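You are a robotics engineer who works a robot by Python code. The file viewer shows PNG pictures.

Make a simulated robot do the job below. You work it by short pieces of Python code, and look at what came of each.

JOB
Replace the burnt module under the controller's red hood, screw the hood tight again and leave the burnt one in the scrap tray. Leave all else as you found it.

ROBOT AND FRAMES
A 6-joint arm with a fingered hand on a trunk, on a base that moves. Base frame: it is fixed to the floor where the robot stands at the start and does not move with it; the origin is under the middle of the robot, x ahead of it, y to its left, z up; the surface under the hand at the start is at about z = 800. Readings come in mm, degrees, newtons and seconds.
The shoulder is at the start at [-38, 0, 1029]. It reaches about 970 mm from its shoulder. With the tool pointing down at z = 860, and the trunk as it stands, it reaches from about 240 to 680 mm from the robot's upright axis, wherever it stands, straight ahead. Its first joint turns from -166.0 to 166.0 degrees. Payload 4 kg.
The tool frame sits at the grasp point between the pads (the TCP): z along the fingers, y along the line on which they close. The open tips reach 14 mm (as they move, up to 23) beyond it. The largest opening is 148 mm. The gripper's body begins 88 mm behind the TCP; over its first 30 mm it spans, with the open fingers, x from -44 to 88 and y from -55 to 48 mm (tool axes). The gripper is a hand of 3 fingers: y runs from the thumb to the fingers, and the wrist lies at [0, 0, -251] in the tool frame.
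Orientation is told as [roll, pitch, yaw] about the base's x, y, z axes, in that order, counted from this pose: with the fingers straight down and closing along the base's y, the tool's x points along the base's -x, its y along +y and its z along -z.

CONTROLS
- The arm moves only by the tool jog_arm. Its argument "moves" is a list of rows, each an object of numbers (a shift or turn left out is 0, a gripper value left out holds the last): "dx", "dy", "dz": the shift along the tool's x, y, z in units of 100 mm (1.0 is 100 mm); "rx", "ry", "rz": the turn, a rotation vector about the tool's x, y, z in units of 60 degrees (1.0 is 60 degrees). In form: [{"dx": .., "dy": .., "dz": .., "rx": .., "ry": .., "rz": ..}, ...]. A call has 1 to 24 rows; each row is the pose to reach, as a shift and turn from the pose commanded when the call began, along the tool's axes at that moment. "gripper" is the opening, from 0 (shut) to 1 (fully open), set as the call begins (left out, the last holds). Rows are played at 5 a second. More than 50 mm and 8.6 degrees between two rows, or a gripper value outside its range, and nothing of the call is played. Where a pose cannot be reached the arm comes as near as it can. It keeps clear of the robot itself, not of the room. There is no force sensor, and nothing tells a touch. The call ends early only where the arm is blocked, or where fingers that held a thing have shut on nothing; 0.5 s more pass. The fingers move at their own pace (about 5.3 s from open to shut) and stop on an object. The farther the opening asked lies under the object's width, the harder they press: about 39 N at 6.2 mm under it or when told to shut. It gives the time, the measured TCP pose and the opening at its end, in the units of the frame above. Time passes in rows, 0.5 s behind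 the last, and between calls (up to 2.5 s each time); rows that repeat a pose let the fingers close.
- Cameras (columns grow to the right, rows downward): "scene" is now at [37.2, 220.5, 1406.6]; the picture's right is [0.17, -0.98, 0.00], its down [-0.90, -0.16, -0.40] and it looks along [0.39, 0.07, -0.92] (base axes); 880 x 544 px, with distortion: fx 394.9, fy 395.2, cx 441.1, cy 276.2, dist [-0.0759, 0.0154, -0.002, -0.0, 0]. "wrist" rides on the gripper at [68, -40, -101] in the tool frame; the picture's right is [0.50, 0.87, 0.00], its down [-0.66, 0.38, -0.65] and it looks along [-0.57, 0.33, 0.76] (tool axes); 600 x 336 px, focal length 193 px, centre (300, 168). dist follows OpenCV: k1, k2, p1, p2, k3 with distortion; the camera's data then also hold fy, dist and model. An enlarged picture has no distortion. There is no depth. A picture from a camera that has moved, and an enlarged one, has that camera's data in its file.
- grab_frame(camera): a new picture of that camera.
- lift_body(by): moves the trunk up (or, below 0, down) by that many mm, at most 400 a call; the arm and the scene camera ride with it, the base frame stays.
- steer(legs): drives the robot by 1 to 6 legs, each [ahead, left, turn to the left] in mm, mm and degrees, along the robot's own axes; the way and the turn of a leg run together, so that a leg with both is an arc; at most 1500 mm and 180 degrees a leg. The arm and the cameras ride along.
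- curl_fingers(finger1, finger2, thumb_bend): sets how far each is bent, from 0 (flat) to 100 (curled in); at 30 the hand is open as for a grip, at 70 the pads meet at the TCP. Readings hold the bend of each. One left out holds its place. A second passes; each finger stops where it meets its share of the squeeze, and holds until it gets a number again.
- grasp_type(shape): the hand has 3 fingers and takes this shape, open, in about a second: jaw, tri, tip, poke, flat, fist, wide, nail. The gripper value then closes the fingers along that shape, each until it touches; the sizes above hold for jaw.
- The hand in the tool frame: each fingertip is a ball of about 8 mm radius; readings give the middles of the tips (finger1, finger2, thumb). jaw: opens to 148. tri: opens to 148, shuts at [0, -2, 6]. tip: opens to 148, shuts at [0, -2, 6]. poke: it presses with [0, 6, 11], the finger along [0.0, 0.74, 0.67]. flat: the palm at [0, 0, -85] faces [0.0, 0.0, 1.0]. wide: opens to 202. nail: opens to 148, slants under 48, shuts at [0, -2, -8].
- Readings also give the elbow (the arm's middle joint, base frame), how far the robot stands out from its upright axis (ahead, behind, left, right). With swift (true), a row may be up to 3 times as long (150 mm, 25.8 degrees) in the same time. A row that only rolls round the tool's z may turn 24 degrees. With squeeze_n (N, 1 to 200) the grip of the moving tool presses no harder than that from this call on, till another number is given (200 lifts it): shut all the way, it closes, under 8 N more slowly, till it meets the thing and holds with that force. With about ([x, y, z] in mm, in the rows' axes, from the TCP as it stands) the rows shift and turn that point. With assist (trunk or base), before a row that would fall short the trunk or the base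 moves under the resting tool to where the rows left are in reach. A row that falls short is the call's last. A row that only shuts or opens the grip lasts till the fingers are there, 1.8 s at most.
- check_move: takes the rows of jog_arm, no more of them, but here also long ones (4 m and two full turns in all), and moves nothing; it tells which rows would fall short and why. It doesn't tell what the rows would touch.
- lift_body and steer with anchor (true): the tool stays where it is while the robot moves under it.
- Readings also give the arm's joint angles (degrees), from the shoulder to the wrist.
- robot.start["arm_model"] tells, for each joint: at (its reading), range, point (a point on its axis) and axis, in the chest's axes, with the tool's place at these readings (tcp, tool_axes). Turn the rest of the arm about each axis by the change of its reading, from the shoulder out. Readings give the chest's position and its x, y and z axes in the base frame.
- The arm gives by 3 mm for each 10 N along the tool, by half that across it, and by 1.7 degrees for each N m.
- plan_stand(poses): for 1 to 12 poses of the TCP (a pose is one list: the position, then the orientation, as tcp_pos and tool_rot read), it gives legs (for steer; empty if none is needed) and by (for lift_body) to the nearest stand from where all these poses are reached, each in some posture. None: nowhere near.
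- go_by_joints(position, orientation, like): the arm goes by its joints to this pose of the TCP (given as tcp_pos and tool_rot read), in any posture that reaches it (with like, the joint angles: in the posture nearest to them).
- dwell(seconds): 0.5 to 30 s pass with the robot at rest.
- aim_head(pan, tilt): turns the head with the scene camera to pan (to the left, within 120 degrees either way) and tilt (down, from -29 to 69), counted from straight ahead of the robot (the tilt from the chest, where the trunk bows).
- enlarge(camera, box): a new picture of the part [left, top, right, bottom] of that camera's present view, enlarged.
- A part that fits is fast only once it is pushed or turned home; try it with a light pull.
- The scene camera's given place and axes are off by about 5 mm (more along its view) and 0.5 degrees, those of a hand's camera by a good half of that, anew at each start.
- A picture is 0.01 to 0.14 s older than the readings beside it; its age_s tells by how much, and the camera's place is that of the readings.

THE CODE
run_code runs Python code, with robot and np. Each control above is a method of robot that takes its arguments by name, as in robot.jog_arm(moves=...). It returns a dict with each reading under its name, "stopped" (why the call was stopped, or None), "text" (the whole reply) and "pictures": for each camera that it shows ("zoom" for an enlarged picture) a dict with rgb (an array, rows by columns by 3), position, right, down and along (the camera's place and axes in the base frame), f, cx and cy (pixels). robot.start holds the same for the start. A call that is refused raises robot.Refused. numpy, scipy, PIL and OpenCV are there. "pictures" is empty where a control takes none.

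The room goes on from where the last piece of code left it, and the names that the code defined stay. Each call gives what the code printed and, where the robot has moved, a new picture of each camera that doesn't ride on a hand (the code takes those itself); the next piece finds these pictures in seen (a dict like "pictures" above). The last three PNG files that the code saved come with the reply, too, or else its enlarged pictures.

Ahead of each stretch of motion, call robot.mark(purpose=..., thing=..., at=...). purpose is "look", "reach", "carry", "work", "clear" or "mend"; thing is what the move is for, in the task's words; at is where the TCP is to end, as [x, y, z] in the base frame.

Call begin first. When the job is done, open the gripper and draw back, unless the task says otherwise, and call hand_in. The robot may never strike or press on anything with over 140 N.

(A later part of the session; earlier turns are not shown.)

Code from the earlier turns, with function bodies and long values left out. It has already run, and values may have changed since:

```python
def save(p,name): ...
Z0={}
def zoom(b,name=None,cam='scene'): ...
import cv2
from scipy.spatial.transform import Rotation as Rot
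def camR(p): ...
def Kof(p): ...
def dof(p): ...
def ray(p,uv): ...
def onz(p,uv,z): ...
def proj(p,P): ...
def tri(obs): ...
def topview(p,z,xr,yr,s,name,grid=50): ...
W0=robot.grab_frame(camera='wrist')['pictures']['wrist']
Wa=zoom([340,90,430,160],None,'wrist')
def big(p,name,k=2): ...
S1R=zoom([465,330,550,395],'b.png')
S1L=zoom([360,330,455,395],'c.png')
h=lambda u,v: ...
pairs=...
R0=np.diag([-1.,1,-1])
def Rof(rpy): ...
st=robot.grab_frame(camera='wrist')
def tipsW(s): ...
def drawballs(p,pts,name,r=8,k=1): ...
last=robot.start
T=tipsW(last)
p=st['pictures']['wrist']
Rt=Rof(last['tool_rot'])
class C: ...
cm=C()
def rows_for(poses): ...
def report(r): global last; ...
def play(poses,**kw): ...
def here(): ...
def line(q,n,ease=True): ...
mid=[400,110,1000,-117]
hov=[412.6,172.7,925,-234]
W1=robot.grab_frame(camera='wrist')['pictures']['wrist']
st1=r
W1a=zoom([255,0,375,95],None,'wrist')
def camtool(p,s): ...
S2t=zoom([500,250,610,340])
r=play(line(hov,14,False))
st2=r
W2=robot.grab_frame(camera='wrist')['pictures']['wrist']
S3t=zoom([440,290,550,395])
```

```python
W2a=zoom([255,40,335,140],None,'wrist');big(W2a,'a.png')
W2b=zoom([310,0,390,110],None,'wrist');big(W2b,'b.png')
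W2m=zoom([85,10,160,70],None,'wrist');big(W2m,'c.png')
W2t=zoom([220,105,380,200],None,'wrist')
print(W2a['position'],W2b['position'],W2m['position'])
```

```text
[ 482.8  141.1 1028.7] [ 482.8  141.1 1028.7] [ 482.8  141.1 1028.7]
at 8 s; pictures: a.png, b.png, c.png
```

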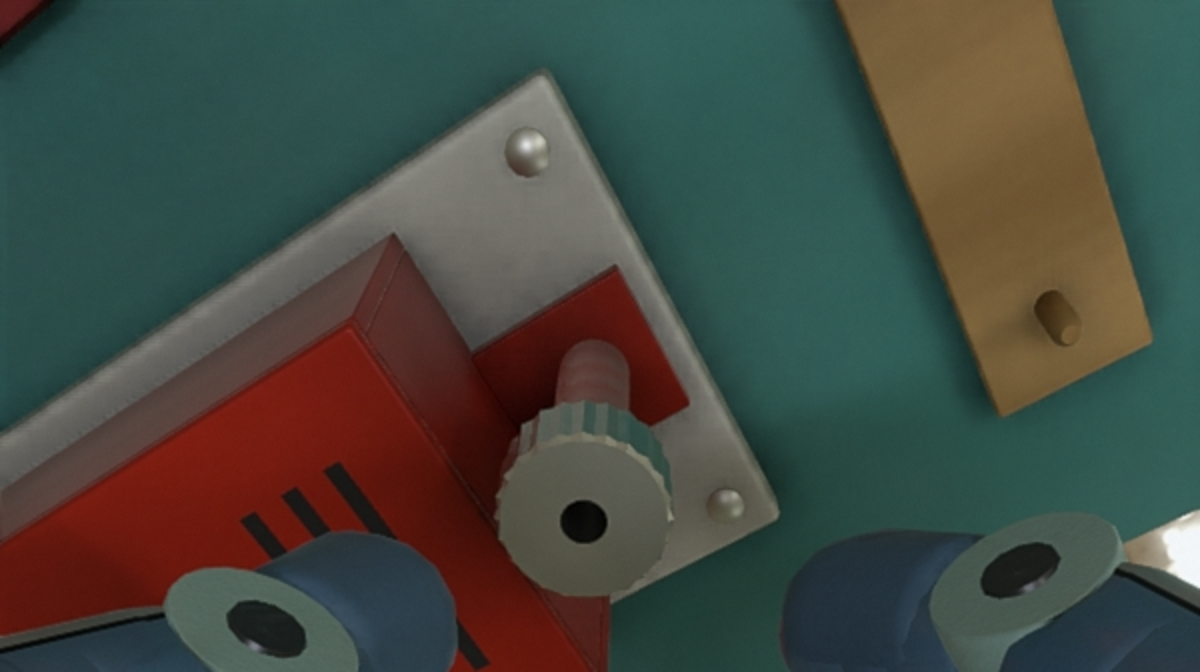

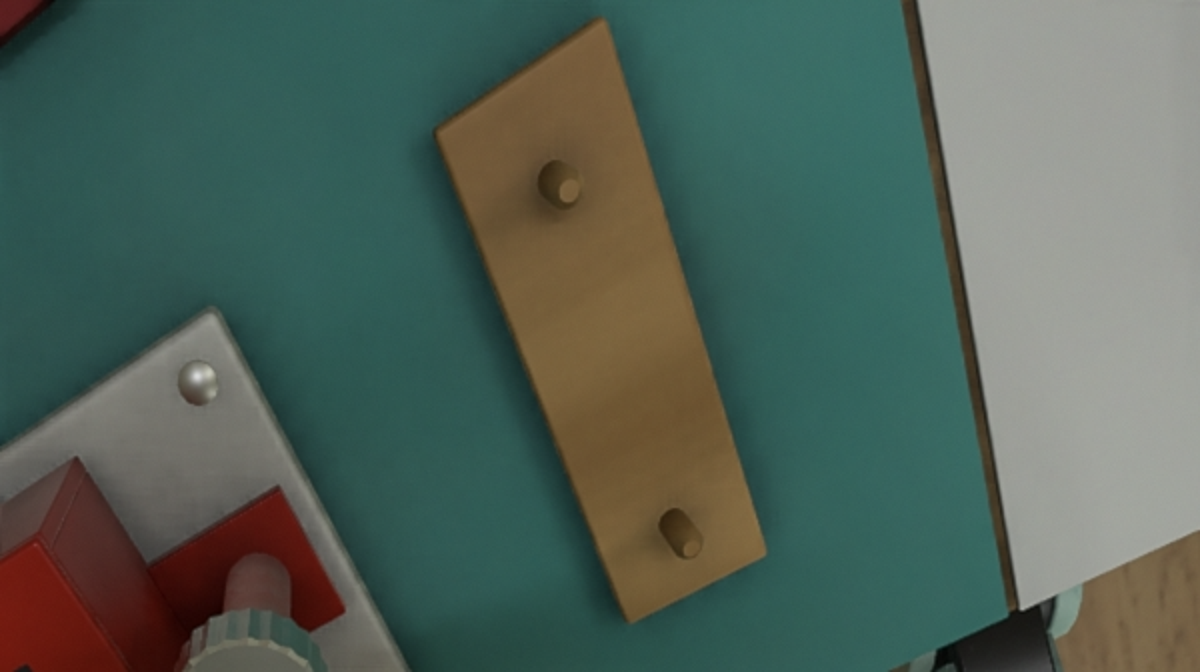

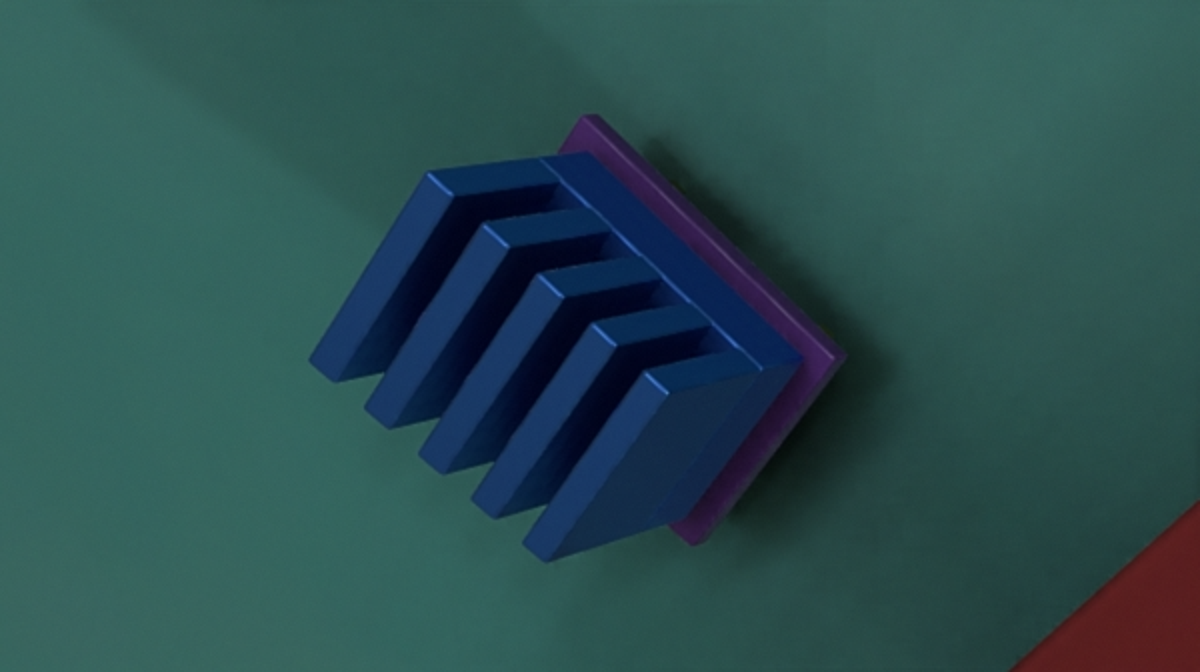

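```python
from scipy.optimize import least_squares
OBS=[] # (cam, viewkey, pic, name, uv)
def add(cam,p,d,k=1):
    key=(cam,)+tuple(np.round(p['position'],1))
    for n,uv in d.items(): OBS.append((cam,key,{a:b for a,b in p.items() if a!='rgb'},n,(np.array(uv,float)+.5)/k-.5))
add('w',Wa,{k:v[0] for k,v in pairs.items() if k!='plateFR'},2); add('w',Wa,{'rivBR':(584.5,578),'hoodBRb':(665,611)},2)
add('s',S1R,{k:v[1] for k,v in pairs.items() if k!='plateFR'}); add('s',S1R,{'hoodBR':(163,41)})
add('s',S1L,{'nutL':(217,152),'rivFL':(198.5,443)})
add('s',Z0['L'],{'nutL':(307,133),'rivFL':(282.5,388)})
add('s',Z0['R'],{'nutR':(325,146),'rivFR':(320.5,404),'pegN_top':(600.5,385),'pegF_top':(592,169),'woodFL':(528,464),'woodFR':(645,470),'woodBL':(522,149),'woodBR':(632,154),'tabFR':(339,321),'tabBR':(340,232),'hoodBR':(242,55)})
add('w',W1a,{'nutR':(596,132),'rivFR':(385.5,179),'rivBR':(771.5,155),'pegN_top':(434,577),'pegF_top':(733,562),'woodFL':(359,488),'woodFR':(373,627),'woodBL':(801,463),'woodBR':(789,605),'tabFR':(505,201)},2)
add('w',W2a,{'nutR':(583.5,522),'rivFR':(726,505),'rivBR':(527,152),'pegN_top':(1069,334),'woodFL':(1002,416),'woodFR':(1153,341),'tabFR':(690,404),'tabBR':(617,269),'hoodBR':(353,323),'hoodBRb':(394,233)},2)
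add('w',W2b,{'pegF_top':(569,191),'woodBL':(437,133),'woodBR':(606,18)},2)
add('w',W2m,{'mBR':(430,171),'mBL':(308,361),'mFL':(548,562),'mFR':(668,394),'mpFR':(838,359),'mpBR':(584,115)},2)
add('s',Z0['M'],{'mBR':(496,156),'mBL':(339,158),'mFL':(341,260),'mFR':(498,258),'mpFR':(512,352),'mpBR':(508,235)})
CAL={'w':np.zeros(6),'s':np.zeros(6)};PT={};VN={}
def fix(p,cam,e=None,v=None):
    e=CAL[cam] if e is None else e
    R=camR(p);q=dict(p);pos=np.array(p['position'])+R@e[:3];R=R@Rot.from_rotvec(np.radians(e[3:])).as_matrix()
    if v is not None: pos=pos+v[:3];R=Rot.from_rotvec(np.radians(v[3:])).as_matrix()@R
    q['position']=pos;q['right'],q['down'],q['along']=R.T;return q
EXTRA=[]
def BA(show=True):
    names=sorted({o[3] for o in OBS});keys=sorted({o[1] for o in OBS})
    X0=[PT[n] if n in PT else tri([(o[2],o[4]) for o in OBS if o[3]==n])[0] for n in names]
    x0=np.concatenate([CAL['w'],CAL['s'],np.ravel([VN.get(k,np.zeros(6)) for k in keys]),np.ravel(X0)])
    Rs=np.array([camR(o[2]) for o in OBS]);Ps=np.array([o[2]['position'] for o in OBS]);ci=np.array([0 if o[0]=='w' else 1 for o in OBS])
    ki=np.array([keys.index(o[1]) for o in OBS]);ni=np.array([names.index(o[3]) for o in OBS]);UV=np.array([o[4] for o in OBS])
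    F=np.array([[o[2]['f'],o[2]['cx'],o[2]['cy']] for o in OBS]);sv=np.array([[.6]*3+[.08]*3 if k[0]=='w' else [.3]*3+[.04]*3 for k in keys])
    def un(x): return x[:12].reshape(2,6),x[12:12+6*len(keys)].reshape(-1,6),x[12+6*len(keys):].reshape(-1,3)
    def res(x):
        E,V,X=un(x)
        pos=Ps+np.einsum('nij,nj->ni',Rs,E[ci,:3])+V[ki,:3]
        R=Rot.from_rotvec(np.radians(V[:,3:])).as_matrix()[ki]@Rs@Rot.from_rotvec(np.radians(E[:,3:])).as_matrix()[ci]
        Q=np.einsum('nji,nj->ni',R,X[ni]-pos);uv=Q[:,:2]/Q[:,2:]*F[:,:1]+F[:,1:]
        D=dict(zip(names,X))
        return np.concatenate([((uv-UV)/np.where(ci==0,.7,1.2)[:,None]).ravel(),E[0]/[2,2,2.5,.25,.25,.25],E[1]/[4,4,6,.4,.4,.4],(V/sv).ravel()]+[np.atleast_1d(f(D,E)) for f in EXTRA])
    s=least_squares(res,x0,loss='soft_l1');E,V,X=un(s.x);sd=un(np.sqrt(np.diag(np.linalg.inv(s.jac.T@s.jac))))
    CAL['w'],CAL['s']=E;PT.update(zip(names,X));VN.update(zip(keys,V))
    print('cal',E,'sd',sd[0],'rms',np.sqrt(np.mean(s.fun[:2*len(OBS)]**2)))
    if show:
        for k,v in zip(keys,V): print(k[0],np.array(k[1:]),v)
        for n,x,d in zip(names,X,sd[2]): print(n,x,d)
def level(*ns): return lambda D,E:np.array([(D[n][2]-D[ns[0]][2])/.1 for n in ns[1:]])
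EXTRA+=[level('nutR','nutL'),level('rivFR','rivFL','rivBR'),level('woodFL','woodFR','woodBL','woodBR'),level('pegN_top','pegF_top'),level('mBR','mBL','mFL','mFR'),level('tabFR','tabBR')]
BA()
print(camtool(W2,st2))
drawballs(fix(W2t,'w'),tipsW(st2),'a.png',k=2);drawballs(fix(S3t,'s'),tipsW(st2),'b.png');drawballs(fix(S2t,'s'),tipsW(st1),'c.png')
```

```text
cal [[ 0.84 -0.26 -3.23 -0.08  0.08  0.13]
 [-2.37 -2.2   1.47 -0.31 -0.37  0.08]] sd [[0.71 1.57 1.79 0.13 0.13 0.15]
 [1.95 1.88 2.   0.15 0.16 0.15]] rms 0.47951109291391913
s [  37.2  220.5 1406.6] [ 0.08 -0.08 -0.05 -0.02 -0.01  0.  ]
s [  58.6  217.1 1429.5] [-0.08  0.1   0.03  0.02  0.01  0.  ]
w [ 317.2 -130.9 1175.6] [-0.2   0.12  0.32  0.03  0.02 -0.02]
w [ 396.6  190.3 1102. ] [-0.03 -0.21 -0.03 -0.02  0.   -0.04]
w [ 482.8  141.1 1028.7] [ 0.21  0.01 -0.19  0.02 -0.01  0.08]
hoodBR [445.03 200.28 847.29] [0.62 0.67 2.68]
hoodBRb [445.   200.66 804.01] [0.65 0.74 2.97]
mBL [534.74 321.45 822.74] [1.05 1.12 2.88]
mBR [538.75 299.82 822.73] [1.01 1.04 2.87]
mFL [517.11 317.88 822.73] [0.99 1.09 2.87]
mFR [521.21 296.71 822.75] [0.95 1.01 2.87]
mpBR [540.66 298.26 804.49] [1.02 1.06 2.98]
mpFR [520.01 294.14 804.73] [0.95 1.01 2.95]
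nutL [394.5  355.39 863.32] [0.93 1.13 2.63]
nutR [412.21 179.8  863.32] [0.54 0.58 2.62]
pegF_top [449.12 110.9  815.94] [0.52 0.51 2.75]
pegN_top [389.4  105.   815.95] [0.49 0.5  2.75]
rivBR [446.97 175.09 804.87] [0.59 0.61 2.82]
rivFL [359.8  359.76 804.87] [0.96 1.17 2.82]
rivFR [379.18 168.3  804.87] [0.55 0.58 2.82]
tabBR [426.02 169.   807.63] [0.56 0.59 2.81]
tabFR [400.61 166.53 807.63] [0.54 0.57 2.81]
woodBL [462.29 125.92 801.74] [0.56 0.54 2.81]
woodBR [465.03  98.55 801.77] [0.55 0.53 2.81]
woodFL [373.48 117.21 801.75] [0.51 0.53 2.81]
woodFR [376.05  89.76 801.75] [0.5  0.5  2.81]
(array([  69.25,  -39.45, -101.01]), array([[ 0.5 , -0.66, -0.57],
       [ 0.87,  0.38,  0.33],
       [-0.  , -0.65,  0.76]]))
at 8 s; pictures: a.png, b.png, c.png
```

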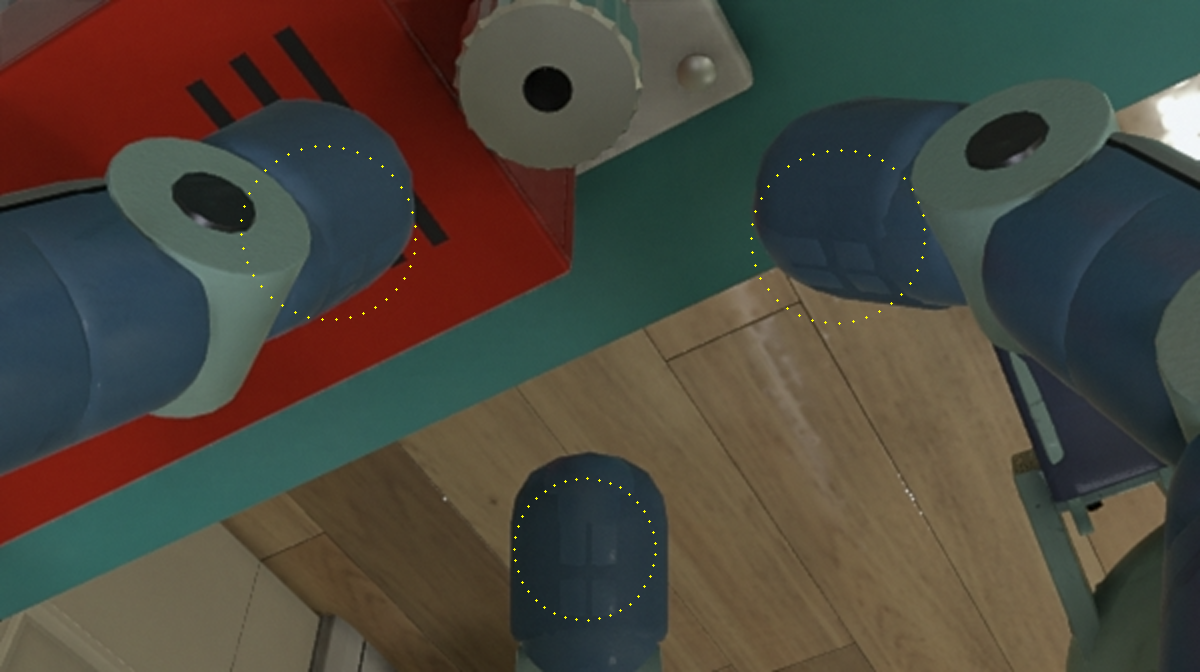

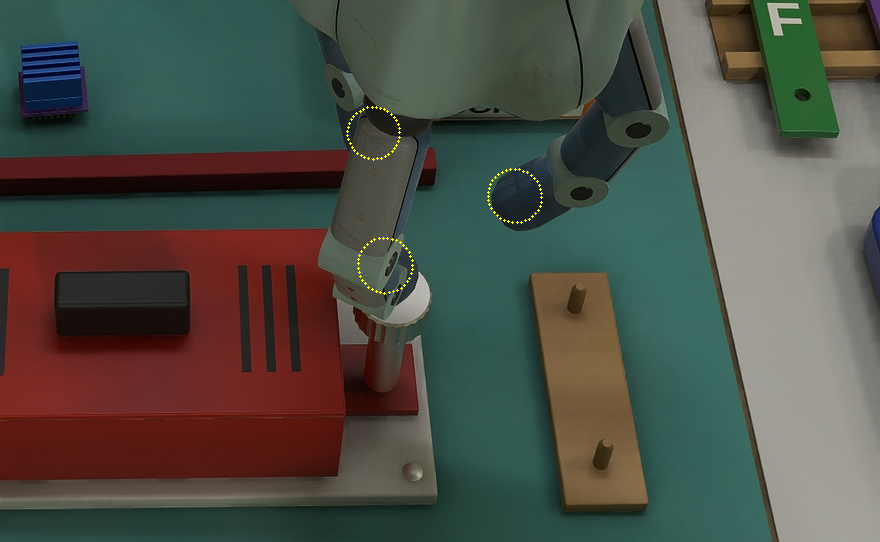

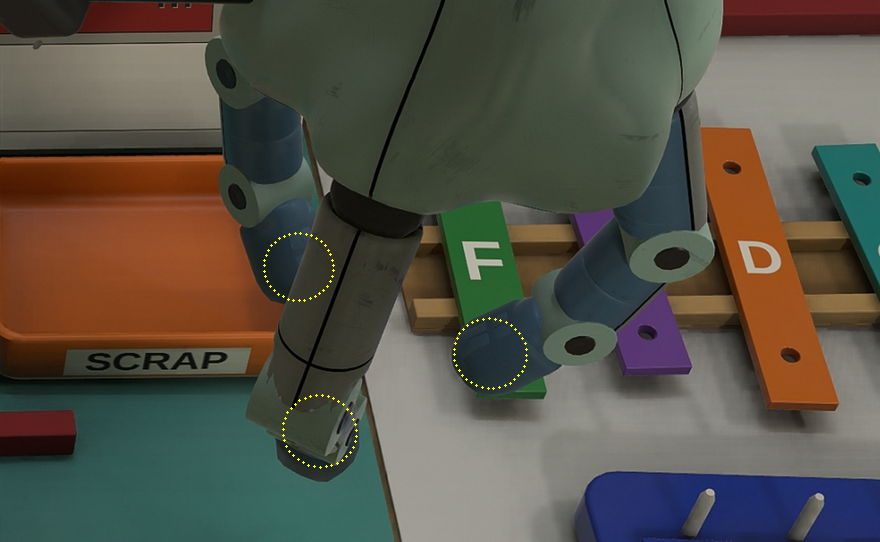

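```python
k2=('w',)+tuple(np.round(W2['position'],1))
print([camtool(p,s)[0] for p,s in [(W0,robot.start),(W1,st1),(W2,st2)]])
CT=np.array([68.4,-39.5,-101.1])
RT=np.array([[0.5,np.sqrt(3)/2,0],[0,0,0],[0,0,0]]);ang=np.arccos(0.7565)
RT[2]=[-np.sin(ang)*np.sqrt(3)/2,np.sin(ang)*.5,np.cos(ang)];RT[1]=np.cross(RT[2],RT[0]);RT=RT.T
def toolof(p):
    R=camR(p)@RT.T;return np.array(p['position'])-R@CT,R
def rpy(R): return Rot.from_matrix(R@R0).as_euler('xyz',degrees=True)
for p,s in [(W0,robot.start),(W1,st1),(W2,st2)]: print(toolof(p)[0],rpy(toolof(p)[1]),s['tcp_pos'],s['tool_rot'])
def intool(p,e=None):
    q=dict(p);q['position']=CT;q['right'],q['down'],q['along']=RT.T;return fix(q,'w',e)
pt=intool(W2t)
for uv in [(320,194),(850,194),(589,530)]:
    o,d=ray(pt,h(*uv));ts=np.linspace(60,200,1401);P=o+np.outer(ts,d)
    for z in (6,8,10,12): X=onz(pt,h(*uv),z);print(uv,X,round(np.hypot(*X[:2]),1),round(np.degrees(np.arctan2(X[1],X[0])),1))
```

```text
[array([  67.92,  -38.58, -101.85]), array([  69.26,  -38.78, -100.75]), array([  69.25,  -39.45, -101.01])]
[ 385.57  -91.44 1074.47] [-0.02  0.02 -0.01] [385.3, -92.5, 1073.8] [-0.1, -0.1, 0.0]
[ 400.35  111.34 1000.95] [  -0.1    -0.1  -117.12] [399.2, 110.9, 1001.3] [-0.1, -0.1, -117.2]
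[410.79 173.75 927.66] [ -0.19  -0.16 125.92] [410.2, 174.3, 927.8] [-0.2, -0.2, 126.1]
(320, 194) [  2.48 -29.86   6.  ] 30.0 -85.2
(320, 194) [  1.23 -29.68   8.  ] 29.7 -87.6
(320, 194) [ -0.01 -29.49  10.  ] 29.5 -90.0
(320, 194) [ -1.26 -29.31  12.  ] 29.3 -92.5
(850, 194) [26.66 12.22  6.  ] 29.3 24.6
(850, 194) [25.85 13.18  8.  ] 29.0 27.0
(850, 194) [25.04 14.13 10.  ] 28.8 29.4
(850, 194) [24.23 15.08 12.  ] 28.5 31.9
(589, 530) [-22.65  12.76   6.  ] 26.0 150.6
(589, 530) [-24.35  13.72   8.  ] 28.0 150.6
(589, 530) [-26.06  14.69  10.  ] 29.9 150.6
(589, 530) [-27.77  15.65  12.  ] 31.9 150.6
at 8 s; pictures: none, as the robot has not moved
```

```python
TIPOBS=[((320,194),-90),((850,194),30),((589,530),150)]
def tipcon(D,E):
    q=intool({k:v for k,v in W2t.items() if k!='rgb'},E[0]);R=np.array([q['right'],q['down'],q['along']]).T;out=[]
    for uv,a in TIPOBS:
        Q=(np.array([29.2*np.cos(np.radians(a)),29.2*np.sin(np.radians(a)),6.5])-q['position'])@R
        out+=list((Q[:2]/Q[2]*q['f']+[q['cx'],q['cy']]-h(*uv))/2.5)
    return np.array(out)
EXTRA.append(tipcon);BA()
def wrist(name=None,box=None):
    p=robot.grab_frame(camera='wrist')['pictures']['wrist'] if box is None else zoom(box,None,'wrist')
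    if name: big(p,name)
    P,R=toolof(p);print('tool(cam)',P,rpy(R),'off',P-cm.P);return p
p=wrist()
off=toolof(p)[0]-cm.P
tgt=PT['nutR']+[0,0,2.5]-off*[0.7,1,0.6]
a=here();rows=[[*(a[:2]+(tgt[:2]-a[:2])*min(1,s*1.8)),a[2]+(tgt[2]-a[2])*s,-234] for s in (.15,.35,.55,.72,.85,.95,1)]
r=play(rows)
W3=wrist('a.png',[220,95,380,190]);zoom([440,300,550,395],'b.png')
```

```text
cal [[ 1.18  1.81 -5.21 -0.08  0.06  0.12]
 [-2.08 -3.11  0.63 -0.24 -0.35  0.1 ]] sd [[0.44 0.44 0.96 0.12 0.12 0.14]
 [1.85 1.77 1.74 0.14 0.15 0.15]] rms 0.47472396143193896
s [  37.2  220.5 1406.6] [ 0.04 -0.09 -0.03 -0.02 -0.    0.  ]
s [  58.6  217.1 1429.5] [-0.03  0.11  0.03  0.02  0.    0.01]
w [ 317.2 -130.9 1175.6] [-0.16  0.16  0.24  0.03  0.02 -0.03]
w [ 396.6  190.3 1102. ] [-0.21 -0.23 -0.09 -0.02  0.01 -0.05]
w [ 482.8  141.1 1028.7] [ 0.38  0.   -0.13  0.01 -0.02  0.07]
hoodBR [444.95 199.93 850.7 ] [0.63 0.59 1.15]
hoodBRb [444.94 200.31 807.57] [0.66 0.68 1.52]
mBL [534.42 320.67 826.36] [1.   0.94 1.28]
mBR [538.41 299.1  826.36] [0.96 0.88 1.28]
mFL [516.85 317.12 826.35] [0.96 0.91 1.28]
mFR [520.93 296.01 826.37] [0.92 0.85 1.28]
mpBR [540.31 297.54 808.2 ] [0.97 0.9  1.37]
mpFR [519.73 293.45 808.43] [0.91 0.86 1.35]
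nutL [394.58 354.58 866.66] [0.94 0.92 1.11]
nutR [412.22 179.53 866.66] [0.56 0.52 1.11]
pegF_top [449.04 110.8  819.43] [0.54 0.5  1.2 ]
pegN_top [389.46 104.93 819.43] [0.51 0.49 1.2 ]
rivBR [446.9  174.83 808.4 ] [0.6  0.56 1.27]
rivFL [360.03 358.94 808.4 ] [0.96 0.96 1.27]
rivFR [379.28 168.07 808.4 ] [0.57 0.53 1.27]
tabBR [426.01 168.75 811.17] [0.59 0.55 1.24]
tabFR [400.65 166.3  811.17] [0.57 0.53 1.24]
woodBL [462.18 125.78 805.28] [0.57 0.52 1.25]
woodBR [464.9   98.49 805.32] [0.56 0.52 1.25]
woodFL [373.59 117.12 805.29] [0.53 0.51 1.24]
woodFR [376.14  89.75 805.29] [0.52 0.5  1.24]
tool(cam) [410.79 173.75 927.66] [ -0.19  -0.16 125.92] off [-1.81  1.05  2.66]
t 9.3 stop None cmd [413.49 178.49 867.56] -234.0 | tcp [411.1, 180.4, 868.8] [-0.2, -0.2, 126.2] w 39.9 tips [[23.3, 13.6, 5.6], [-24.4, 13.4, 5.8], [0.1, -27.7, 5.8]] bend [59.0, 59.0, 59.0] J [-22.8, 18.9, 0.0, 106.6, -5.6, 44.6, 170.3]
tool(cam) [412.24 180.42 867.9 ] [ -0.15  -0.17 126.24] off [-1.25  1.93  0.34]
at 9 s; pictures: scene, a.png, b.png
```

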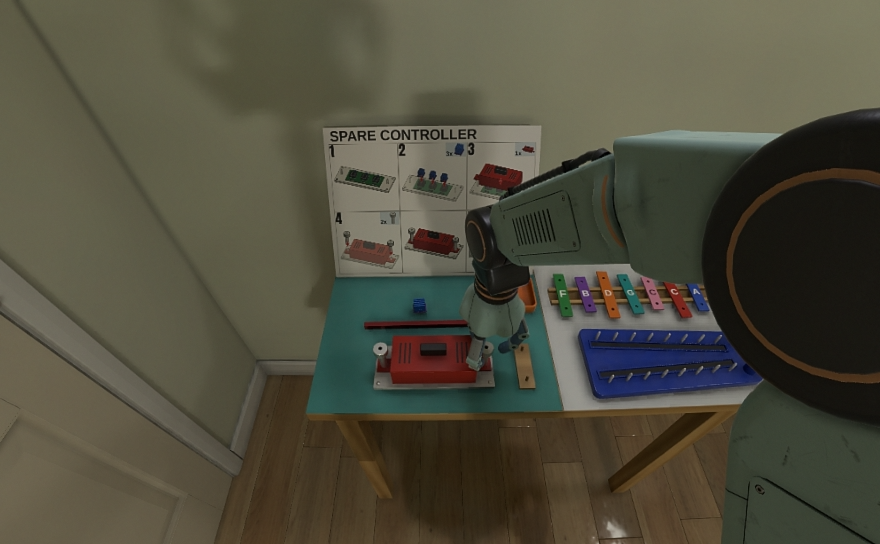

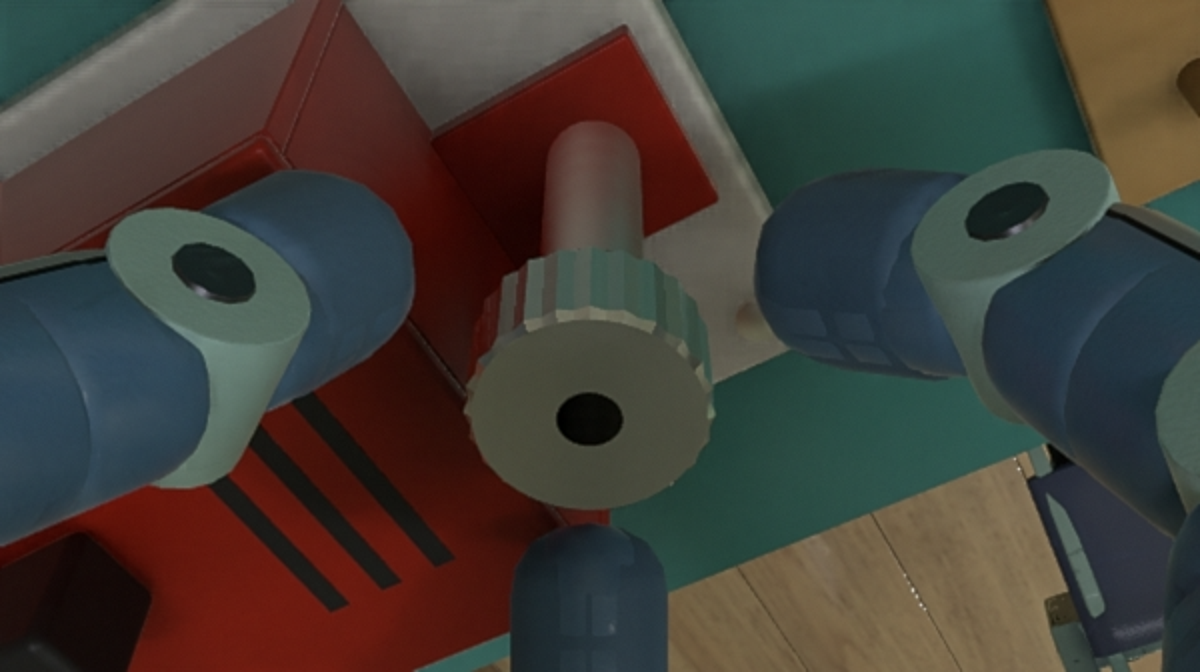

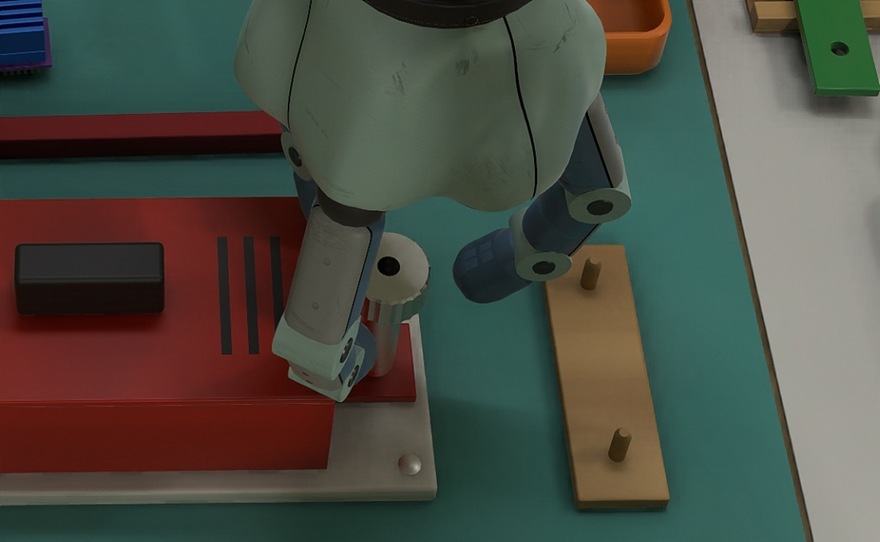

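```python
from scipy import ndimage as ni
def hole(p,uv,k=2,rad=45):
    g=np.array(p['rgb']).astype(float).mean(2);u,v=(np.array(uv)+.5)/k-.5;u=int(u);v=int(v);R=int(rad)
    v0,u0=max(0,v-R),max(0,u-R);w=ni.gaussian_filter(g[v0:v+R,u0:u+R],.6)
    th=(g[v-2:v+3,u-2:u+3].mean()+np.median(w))/2
    lab,n=ni.label(w<th);m=ni.binary_fill_holes(lab==lab[v-v0,u-u0]);c=ni.center_of_mass(m)
    return np.array([c[1]+u0,c[0]+v0]),m.sum()
c,ar=hole(W3,(589,419));print(c*2+.5,ar)
add('w',W3,{'nutR':c});add('w',W3,{'tabBR':(627,30),'tabFR':(719,200),'hoodBR':(265,138)},2)
BA()
def inhand(p,X):
    k=('w',)+tuple(np.round(p['position'],1));q=fix(p,'w',None,VN.get(k));t=intool(p)
    return t['position']+camR(t)@camR(q).T@(X-q['position'])
print('nut in tool',inhand(W3,PT['nutR']),'hood',inhand(W3,PT['hoodBR']))
```

```text
[588.99 418.92] 695
cal [[ 1.2   1.85 -5.44 -0.08  0.06  0.12]
 [-2.45 -2.77  0.35 -0.21 -0.34  0.12]] sd [[0.41 0.45 0.9  0.12 0.12 0.14]
 [1.84 1.74 1.7  0.14 0.15 0.14]] rms 0.5070918282026368
s [  37.2  220.5 1406.6] [ 0.04 -0.08 -0.05 -0.02 -0.    0.  ]
s [  58.6  217.1 1429.5] [-0.03  0.09  0.05  0.02  0.    0.  ]
w [ 317.2 -130.9 1175.6] [-0.12  0.13  0.25  0.03  0.02 -0.03]
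w [ 396.6  190.3 1102. ] [-0.18 -0.14 -0.15 -0.01  0.01 -0.05]
w [ 482.8  141.1 1028.7] [ 0.41  0.18 -0.41  0.03 -0.01  0.04]
w [484.5 148.2 968.9] [-0.05 -0.24  0.29 -0.01 -0.    0.03]
hoodBR [445.07 200.02 850.25] [0.53 0.53 1.07]
hoodBRb [445.06 200.56 807.22] [0.57 0.62 1.41]
mBL [534.71 321.02 826.07] [0.87 0.86 1.19]
mBR [538.69 299.42 826.07] [0.83 0.81 1.19]
mFL [517.11 317.46 826.06] [0.83 0.83 1.19]
mFR [521.18 296.32 826.08] [0.79 0.78 1.19]
mpBR [540.59 297.85 807.9 ] [0.84 0.83 1.28]
mpFR [519.99 293.77 808.12] [0.79 0.79 1.25]
nutL [394.68 354.96 866.41] [0.86 0.83 1.  ]
nutR [412.28 179.8  866.41] [0.49 0.45 0.99]
pegF_top [449.14 110.95 819.1 ] [0.46 0.44 1.1 ]
pegN_top [389.48 105.1  819.1 ] [0.45 0.43 1.1 ]
rivBR [447.02 175.07 808.06] [0.51 0.49 1.16]
rivFL [360.14 359.35 808.05] [0.89 0.87 1.16]
rivFR [379.31 168.32 808.05] [0.5  0.46 1.16]
tabBR [426.18 168.98 810.84] [0.49 0.46 1.14]
tabFR [400.65 166.59 810.86] [0.49 0.45 1.14]
woodBL [462.3  125.95 804.94] [0.48 0.47 1.15]
woodBR [465.02  98.62 804.97] [0.48 0.47 1.15]
woodFL [373.6  117.3  804.95] [0.47 0.45 1.14]
woodFR [376.15  89.91 804.94] [0.46 0.44 1.15]
nut in tool [0.32 0.12 1.78] hood [  3.46 -38.24  18.02]
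at 9 s; pictures: none, as the robot has not moved
```

```python
NB=[220,95,380,190]
r=play([here()]*2,gripper=0)
Wg=wrist('a.png',NB)
robot.mark(purpose='work',thing='unscrew right thumb nut',at=[412.3,179.8,868])
def roll(to,step=22,first=(6,12,18)):
    a=here();d=to-a[3];s=np.sign(d);acc=list(np.cumsum(first)) if abs(d)>sum(first)+5 else []
    b=acc[-1] if acc else 0;n=int(np.ceil((abs(d)-b)/step));acc+=list(b+(abs(d)-b)*np.arange(1,n+1)/n)
    return [[*a[:3],a[3]+s*x] for x in acc]
r=play(roll(-114))
W4=wrist('b.png',NB);zoom([440,300,550,395],'c.png')
```

```text
t 11.2 stop None cmd [413.49 178.49 867.56] -234.0 | tcp [411.7, 181.9, 867.1] [-0.1, -0.1, 126.3] w 21.7 tips [[15.8, 9.4, 4.5], [-14.7, 6.8, 5.2], [-0.2, -16.3, 4.7]] bend [65.0, 66.0, 64.0] J [-22.9, 19.0, 0.0, 106.5, -5.7, 44.5, 170.3]
tool(cam) [413.7  180.75 866.94] [ -0.15  -0.12 126.23] off [ 0.21  2.26 -0.62]
t 13.1 stop None cmd [413.49 178.49 867.56] -114.0 | tcp [403.1, 172.3, 865.0] [-0.6, -0.8, -113.8] w 17.7 tips [[7.3, -15.8, -6.6], [8.1, 20.0, -3.9], [-0.8, -8.6, 1.2]] bend [77.0, 74.0, 66.0] J [-22.6, 19.0, 0.0, 107.2, -5.9, 45.2, 50.3]
tool(cam) [404.66 171.81 865.58] [  -0.73   -0.73 -113.92] off [-8.83 -6.68 -1.98]
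at 13 s; pictures: scene, a.png, b.png, c.png
```

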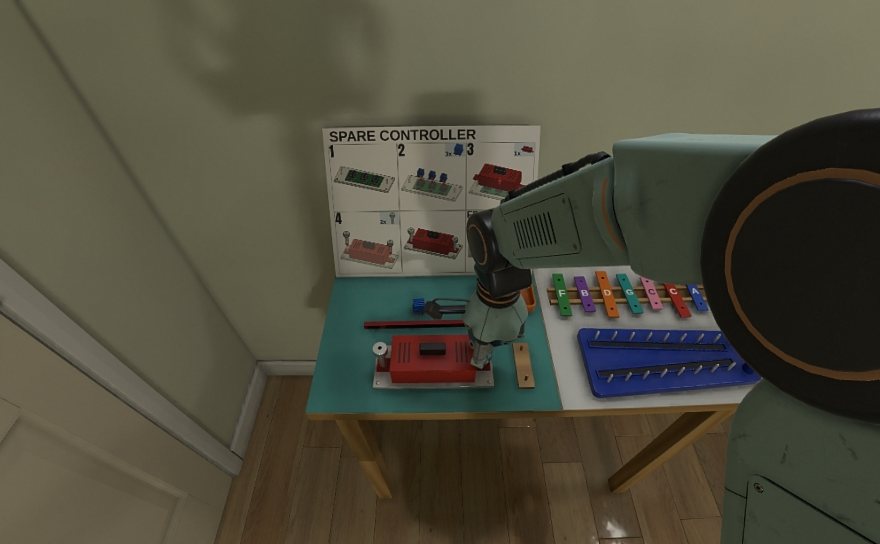

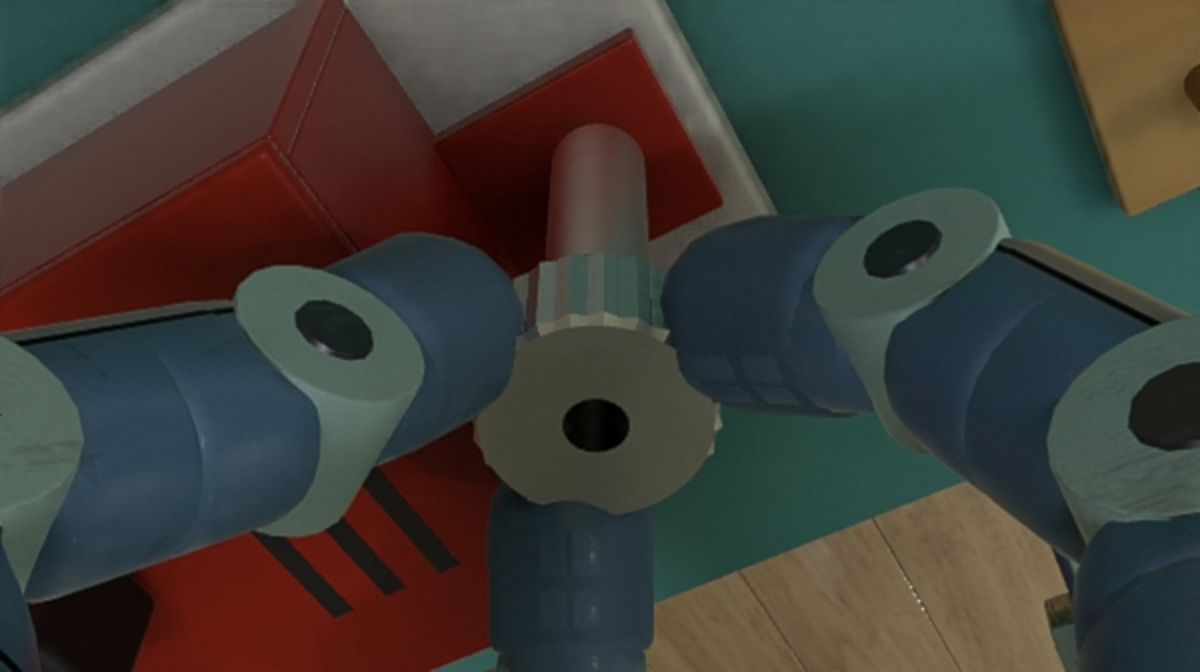

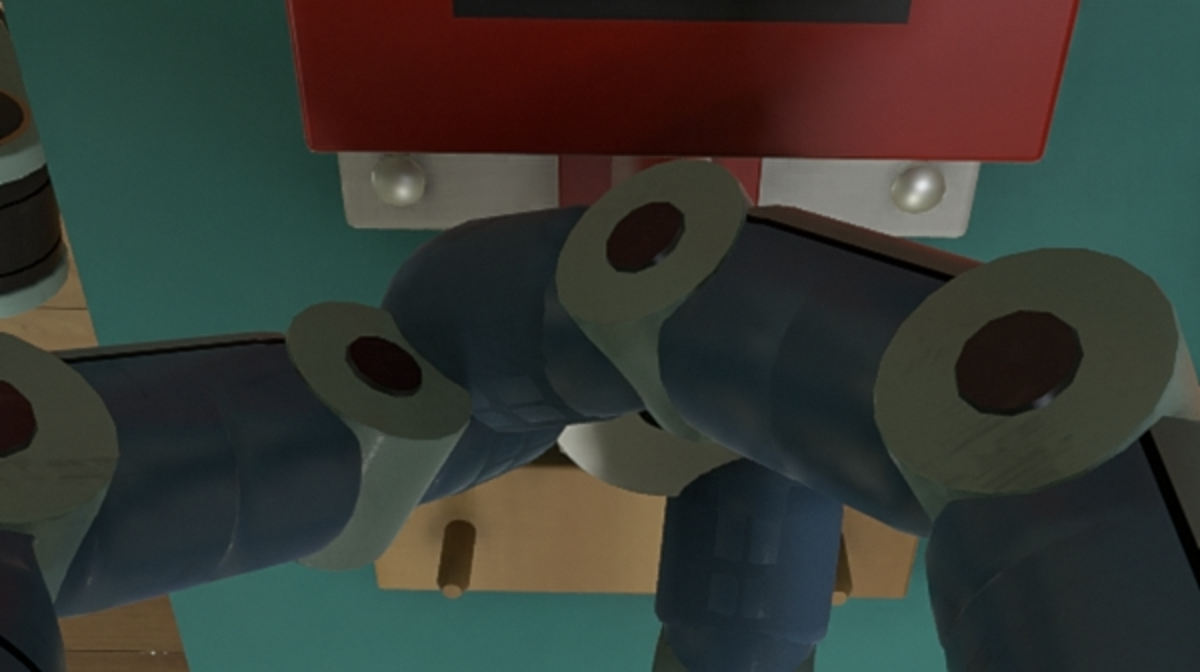

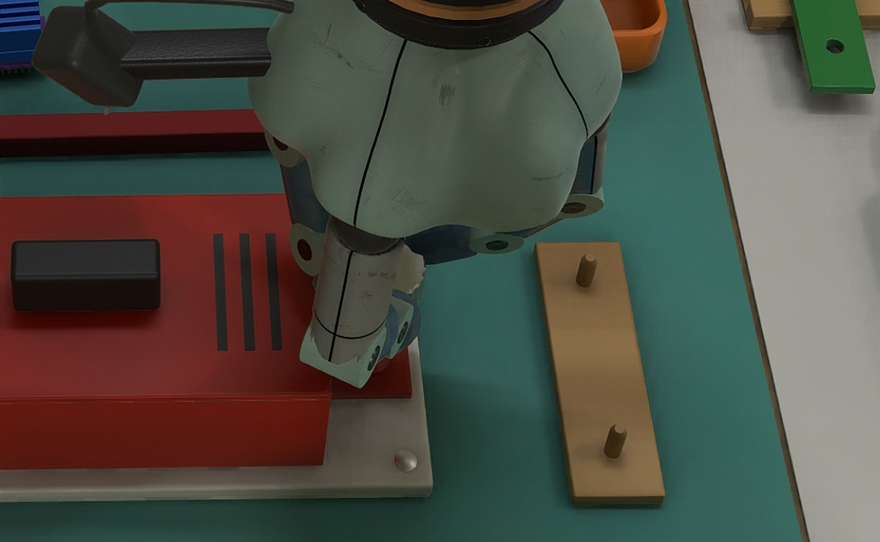

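```python
robot.mark(purpose='mend',thing='regrip right thumb nut',at=[412.3,179.8,868])
r=play([here()]*3,gripper=0.27)
W5=wrist('b.png',NB);zoom([440,300,550,395],'c.png')
```

```text
t 14.9 stop None cmd [413.49 178.49 867.56] -114.0 | tcp [411.8, 177.7, 868.7] [-0.1, 0.0, -113.9] w 40.8 tips [[24.9, 13.9, 6.6], [-24.4, 13.9, 6.2], [0.1, -27.6, 5.7]] bend [59.0, 59.0, 59.0] J [-22.8, 19.2, 0.0, 106.1, -5.7, 45.1, 50.3]
tool(cam) [412.68 179.57 868.57] [  -0.28   -0.05 -114.  ] off [-0.8   1.08  1.01]
at 15 s; pictures: scene, b.png, c.png
```

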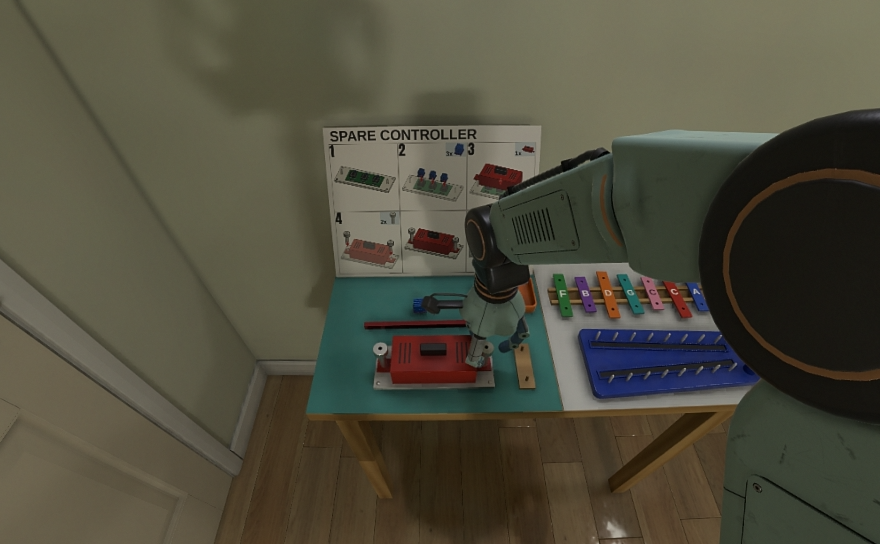

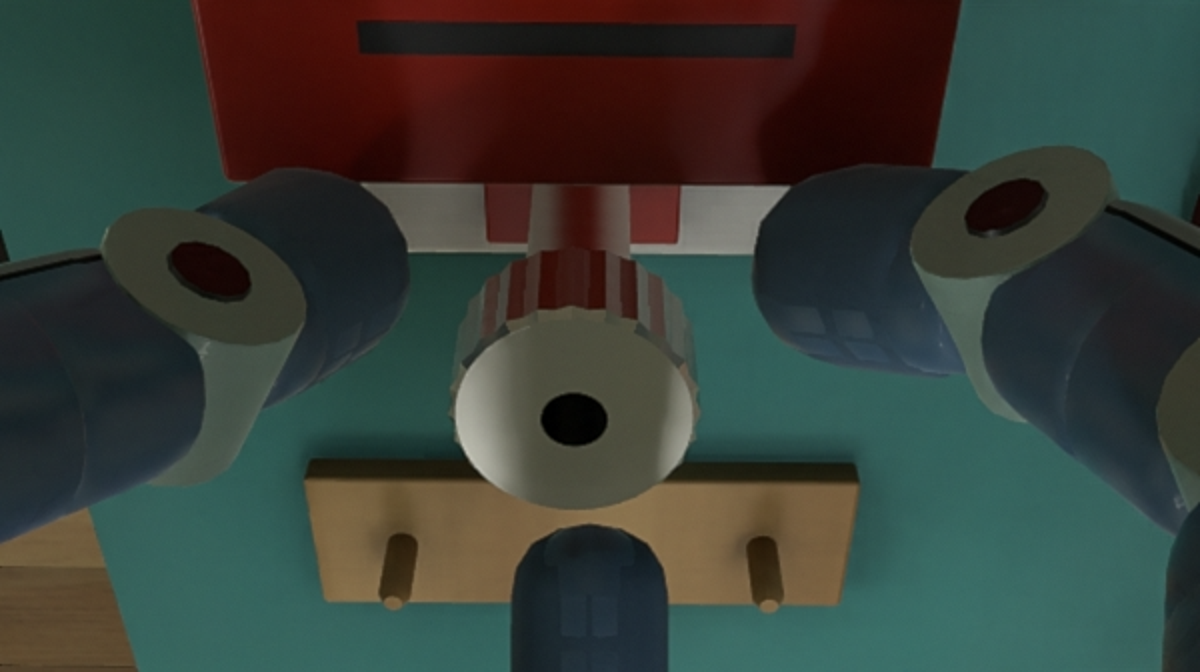

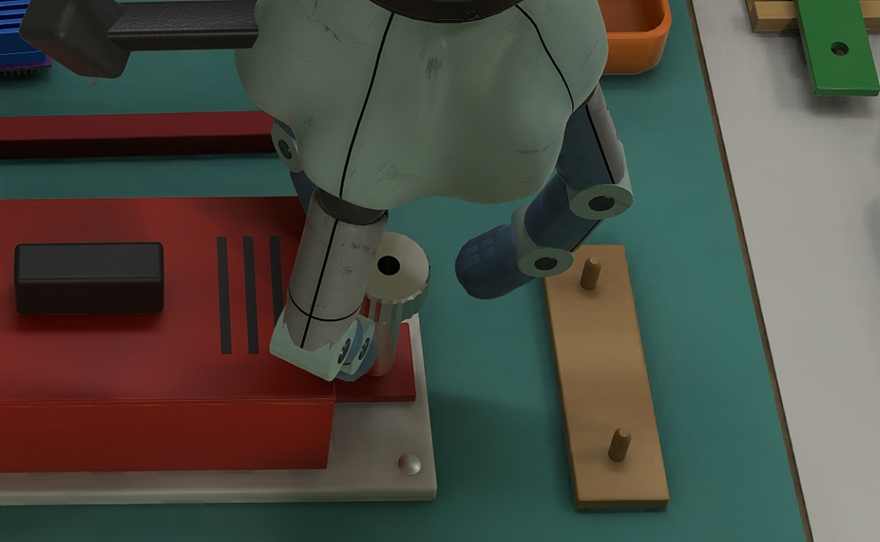

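```python
def gray(p): return cv2.GaussianBlur(np.array(p['rgb']).astype(np.float32).mean(2),(0,0),1.0)
def shift(p0,p1,box,m=25):
    l,t,r_,b=box;a=gray(p0)[t:b,l:r_];g=gray(p1);t0,l0=max(0,t-m),max(0,l-m)
    s=cv2.matchTemplate(g[t0:b+m,l0:r_+m],a,cv2.TM_CCOEFF_NORMED);v,u=np.unravel_index(s.argmax(),s.shape)
    f=lambda a,b,c:0.5*(a-c)/(a-2*b+c)
    return np.array([u+f(*s[v,u-1:u+2])+l0-l,v+f(*s[v-1:v+2,u])+t0-t]),s.max()
def rise(side,name=None,guess=0):
    p0,box,uv,ref={'R':(S1R,[465,330,550,395],(263.5,141),(260,400,350,500)),'L':(S1L,[360,330,455,395],(217,152),(145,415,235,510))}[side]
    p=zoom(box,name);d,q=shift(p0,p,ref);c0,a0=hole(p0,uv,1,35)
    f0=fix(p0,'s');X=PT['nut'+side];J=(proj(f0,X+[0,0,1])-proj(f0,X))[0]
    c1,a1=hole(p,np.array(uv)+d+J*guess,1,35)
    m=c1-d-c0;print('rise',round(m@J/(J@J),2),'side px',round(np.cross(J,m)/np.linalg.norm(J),2),'shift',d,round(q,2),a0,a1);return p
rise('R','a.png')
c,ar=hole(W5,(574,419));print(onz(intool(W5),c,1.8))
r=play([here()]*2,gripper=0,squeeze_n=12)
Wg=wrist('b.png',NB)
```

```text
rise 0.75 side px -1.11 shift [0.87 1.62] 0.93 727 721
[-0.53 -1.18  1.8 ]
t 16.5 stop None cmd [413.49 178.49 867.56] -114.0 | tcp [411.7, 177.7, 868.2] [-0.1, 0.0, -113.9] w 21.3 tips [[13.7, 7.5, 5.2], [-15.2, 9.6, 4.6], [-0.2, -18.4, 5.6]] bend [66.0, 65.0, 64.0] J [-22.8, 19.2, 0.0, 106.2, -5.7, 45.1, 50.3]
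tool(cam) [412.81 179.25 867.2 ] [  -0.26   -0.07 -113.84] off [-0.68  0.76 -0.36]
at 17 s; pictures: scene, a.png, b.png
```

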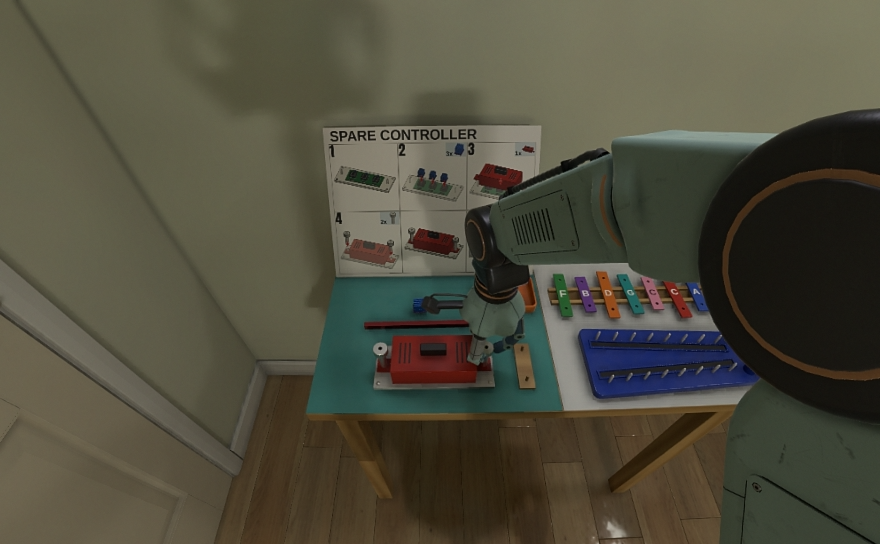

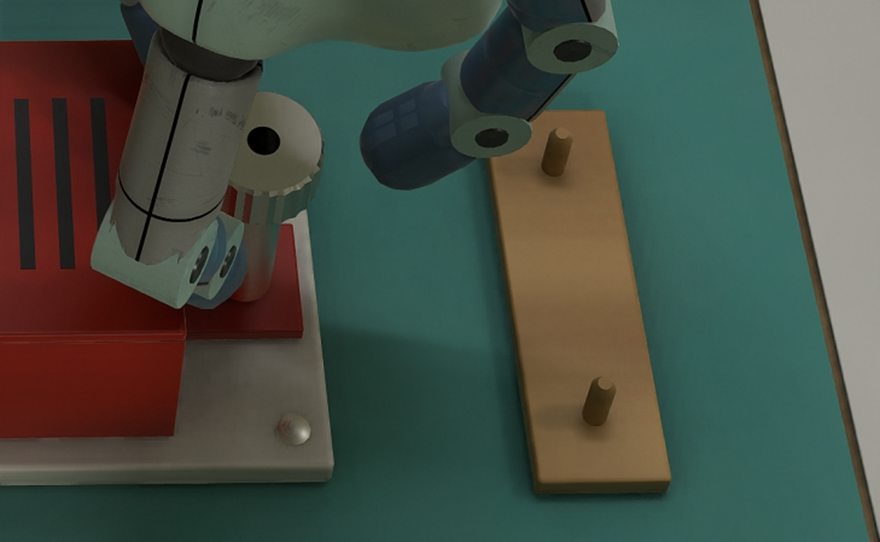

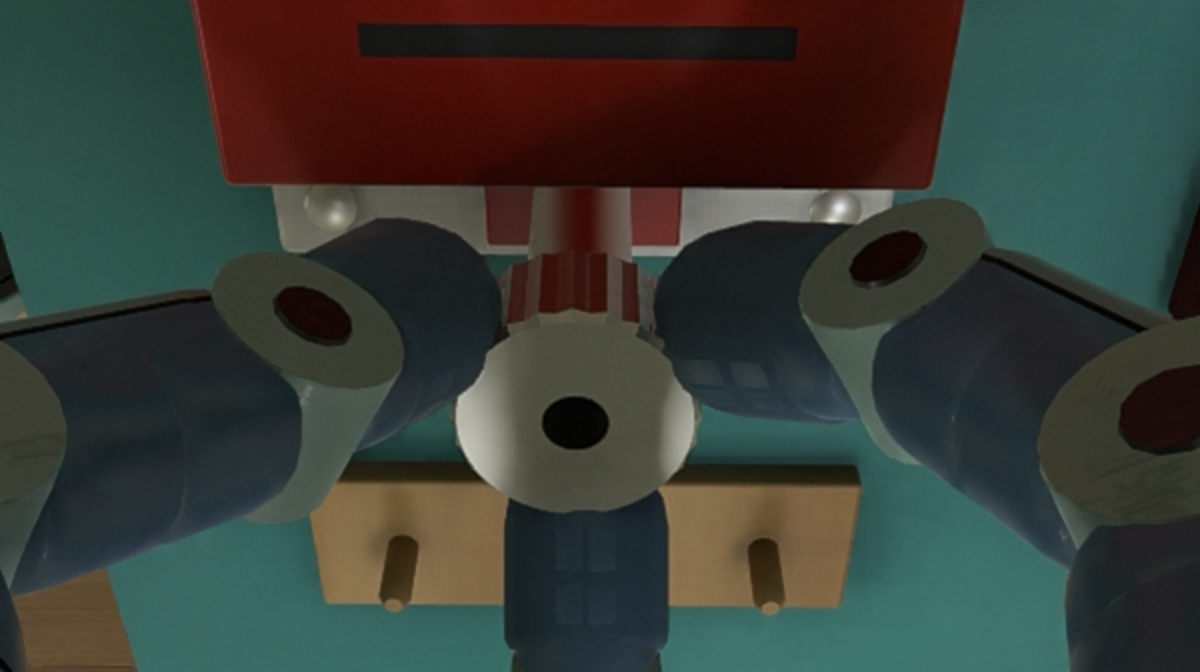

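```python
def twist(r):
    T=np.array(r['fingertips'])[:,:2];T=T-T.mean(0);a=np.degrees(np.arctan2(T[:,1],T[:,0]))-[30,150,-90];return (a+180)%360-180
REF={'R':(S1R,[465,330,550,395],(263.5,141),(520,360,690,505)),'L':(S1L,[360,330,455,395],(217,152),(145,415,235,510))}
def rise(side,name=None,guess=0):
    p0,box,uv,ref=REF[side]
    p=zoom(box,name);d,q=shift(p0,p,ref);c0,a0=hole(p0,uv,1,35)
    f0=fix(p0,'s');X=PT['nut'+side];J=(proj(f0,X+[0,0,1])-proj(f0,X))[0]
    c1,a1=hole(p,np.array(uv)+d+J*guess,1,35)
    m=c1-d-c0;print('rise',round(m@J/(J@J),2),'side px',round((J[0]*m[1]-J[1]*m[0])/np.linalg.norm(J),2),'shift',d,round(q,2),a0,a1);return p
robot.mark(purpose='work',thing='unscrew right thumb nut',at=[412.3,179.8,868])
r=play(roll(-54));print(twist(r))
if abs(twist(r)).max()<10:
    r=play(roll(6));print(twist(r))
W6=wrist('b.png',NB);rise('R','a.png',1);
```

```text
t 17.9 stop None cmd [413.49 178.49 867.56] -54.0 | tcp [412.9, 180.6, 869.5] [0.1, 0.1, -53.8] w 21.3 tips [[14.2, 8.5, 4.6], [-15.0, 7.4, 5.2], [-0.2, -18.4, 5.6]] bend [66.0, 65.0, 64.0] J [-22.9, 19.0, 0.0, 106.4, -5.7, 44.7, -9.5]
[2.71 0.69 0.43]
t 19.2 stop None cmd [413.49 178.49 867.56] 6.0 | tcp [412.6, 180.7, 869.4] [0.1, -0.1, 6.1] w 21.8 tips [[15.1, 7.4, 4.9], [-14.1, 8.9, 5.3], [-0.2, -18.4, 5.6]] bend [65.0, 66.0, 64.0] J [-22.9, 19.1, 0.0, 106.4, -5.8, 44.7, -69.5]
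[-1.36 -3.75 -1.51]
tool(cam) [413.21 180.89 868.27] [ 0.16 -0.13  6.22] off [-0.28  2.4   0.7 ]
rise 0.69 side px -0.02 shift [-0.13 -0.67] 0.98 727 726
at 19 s; pictures: scene, b.png, a.png
```

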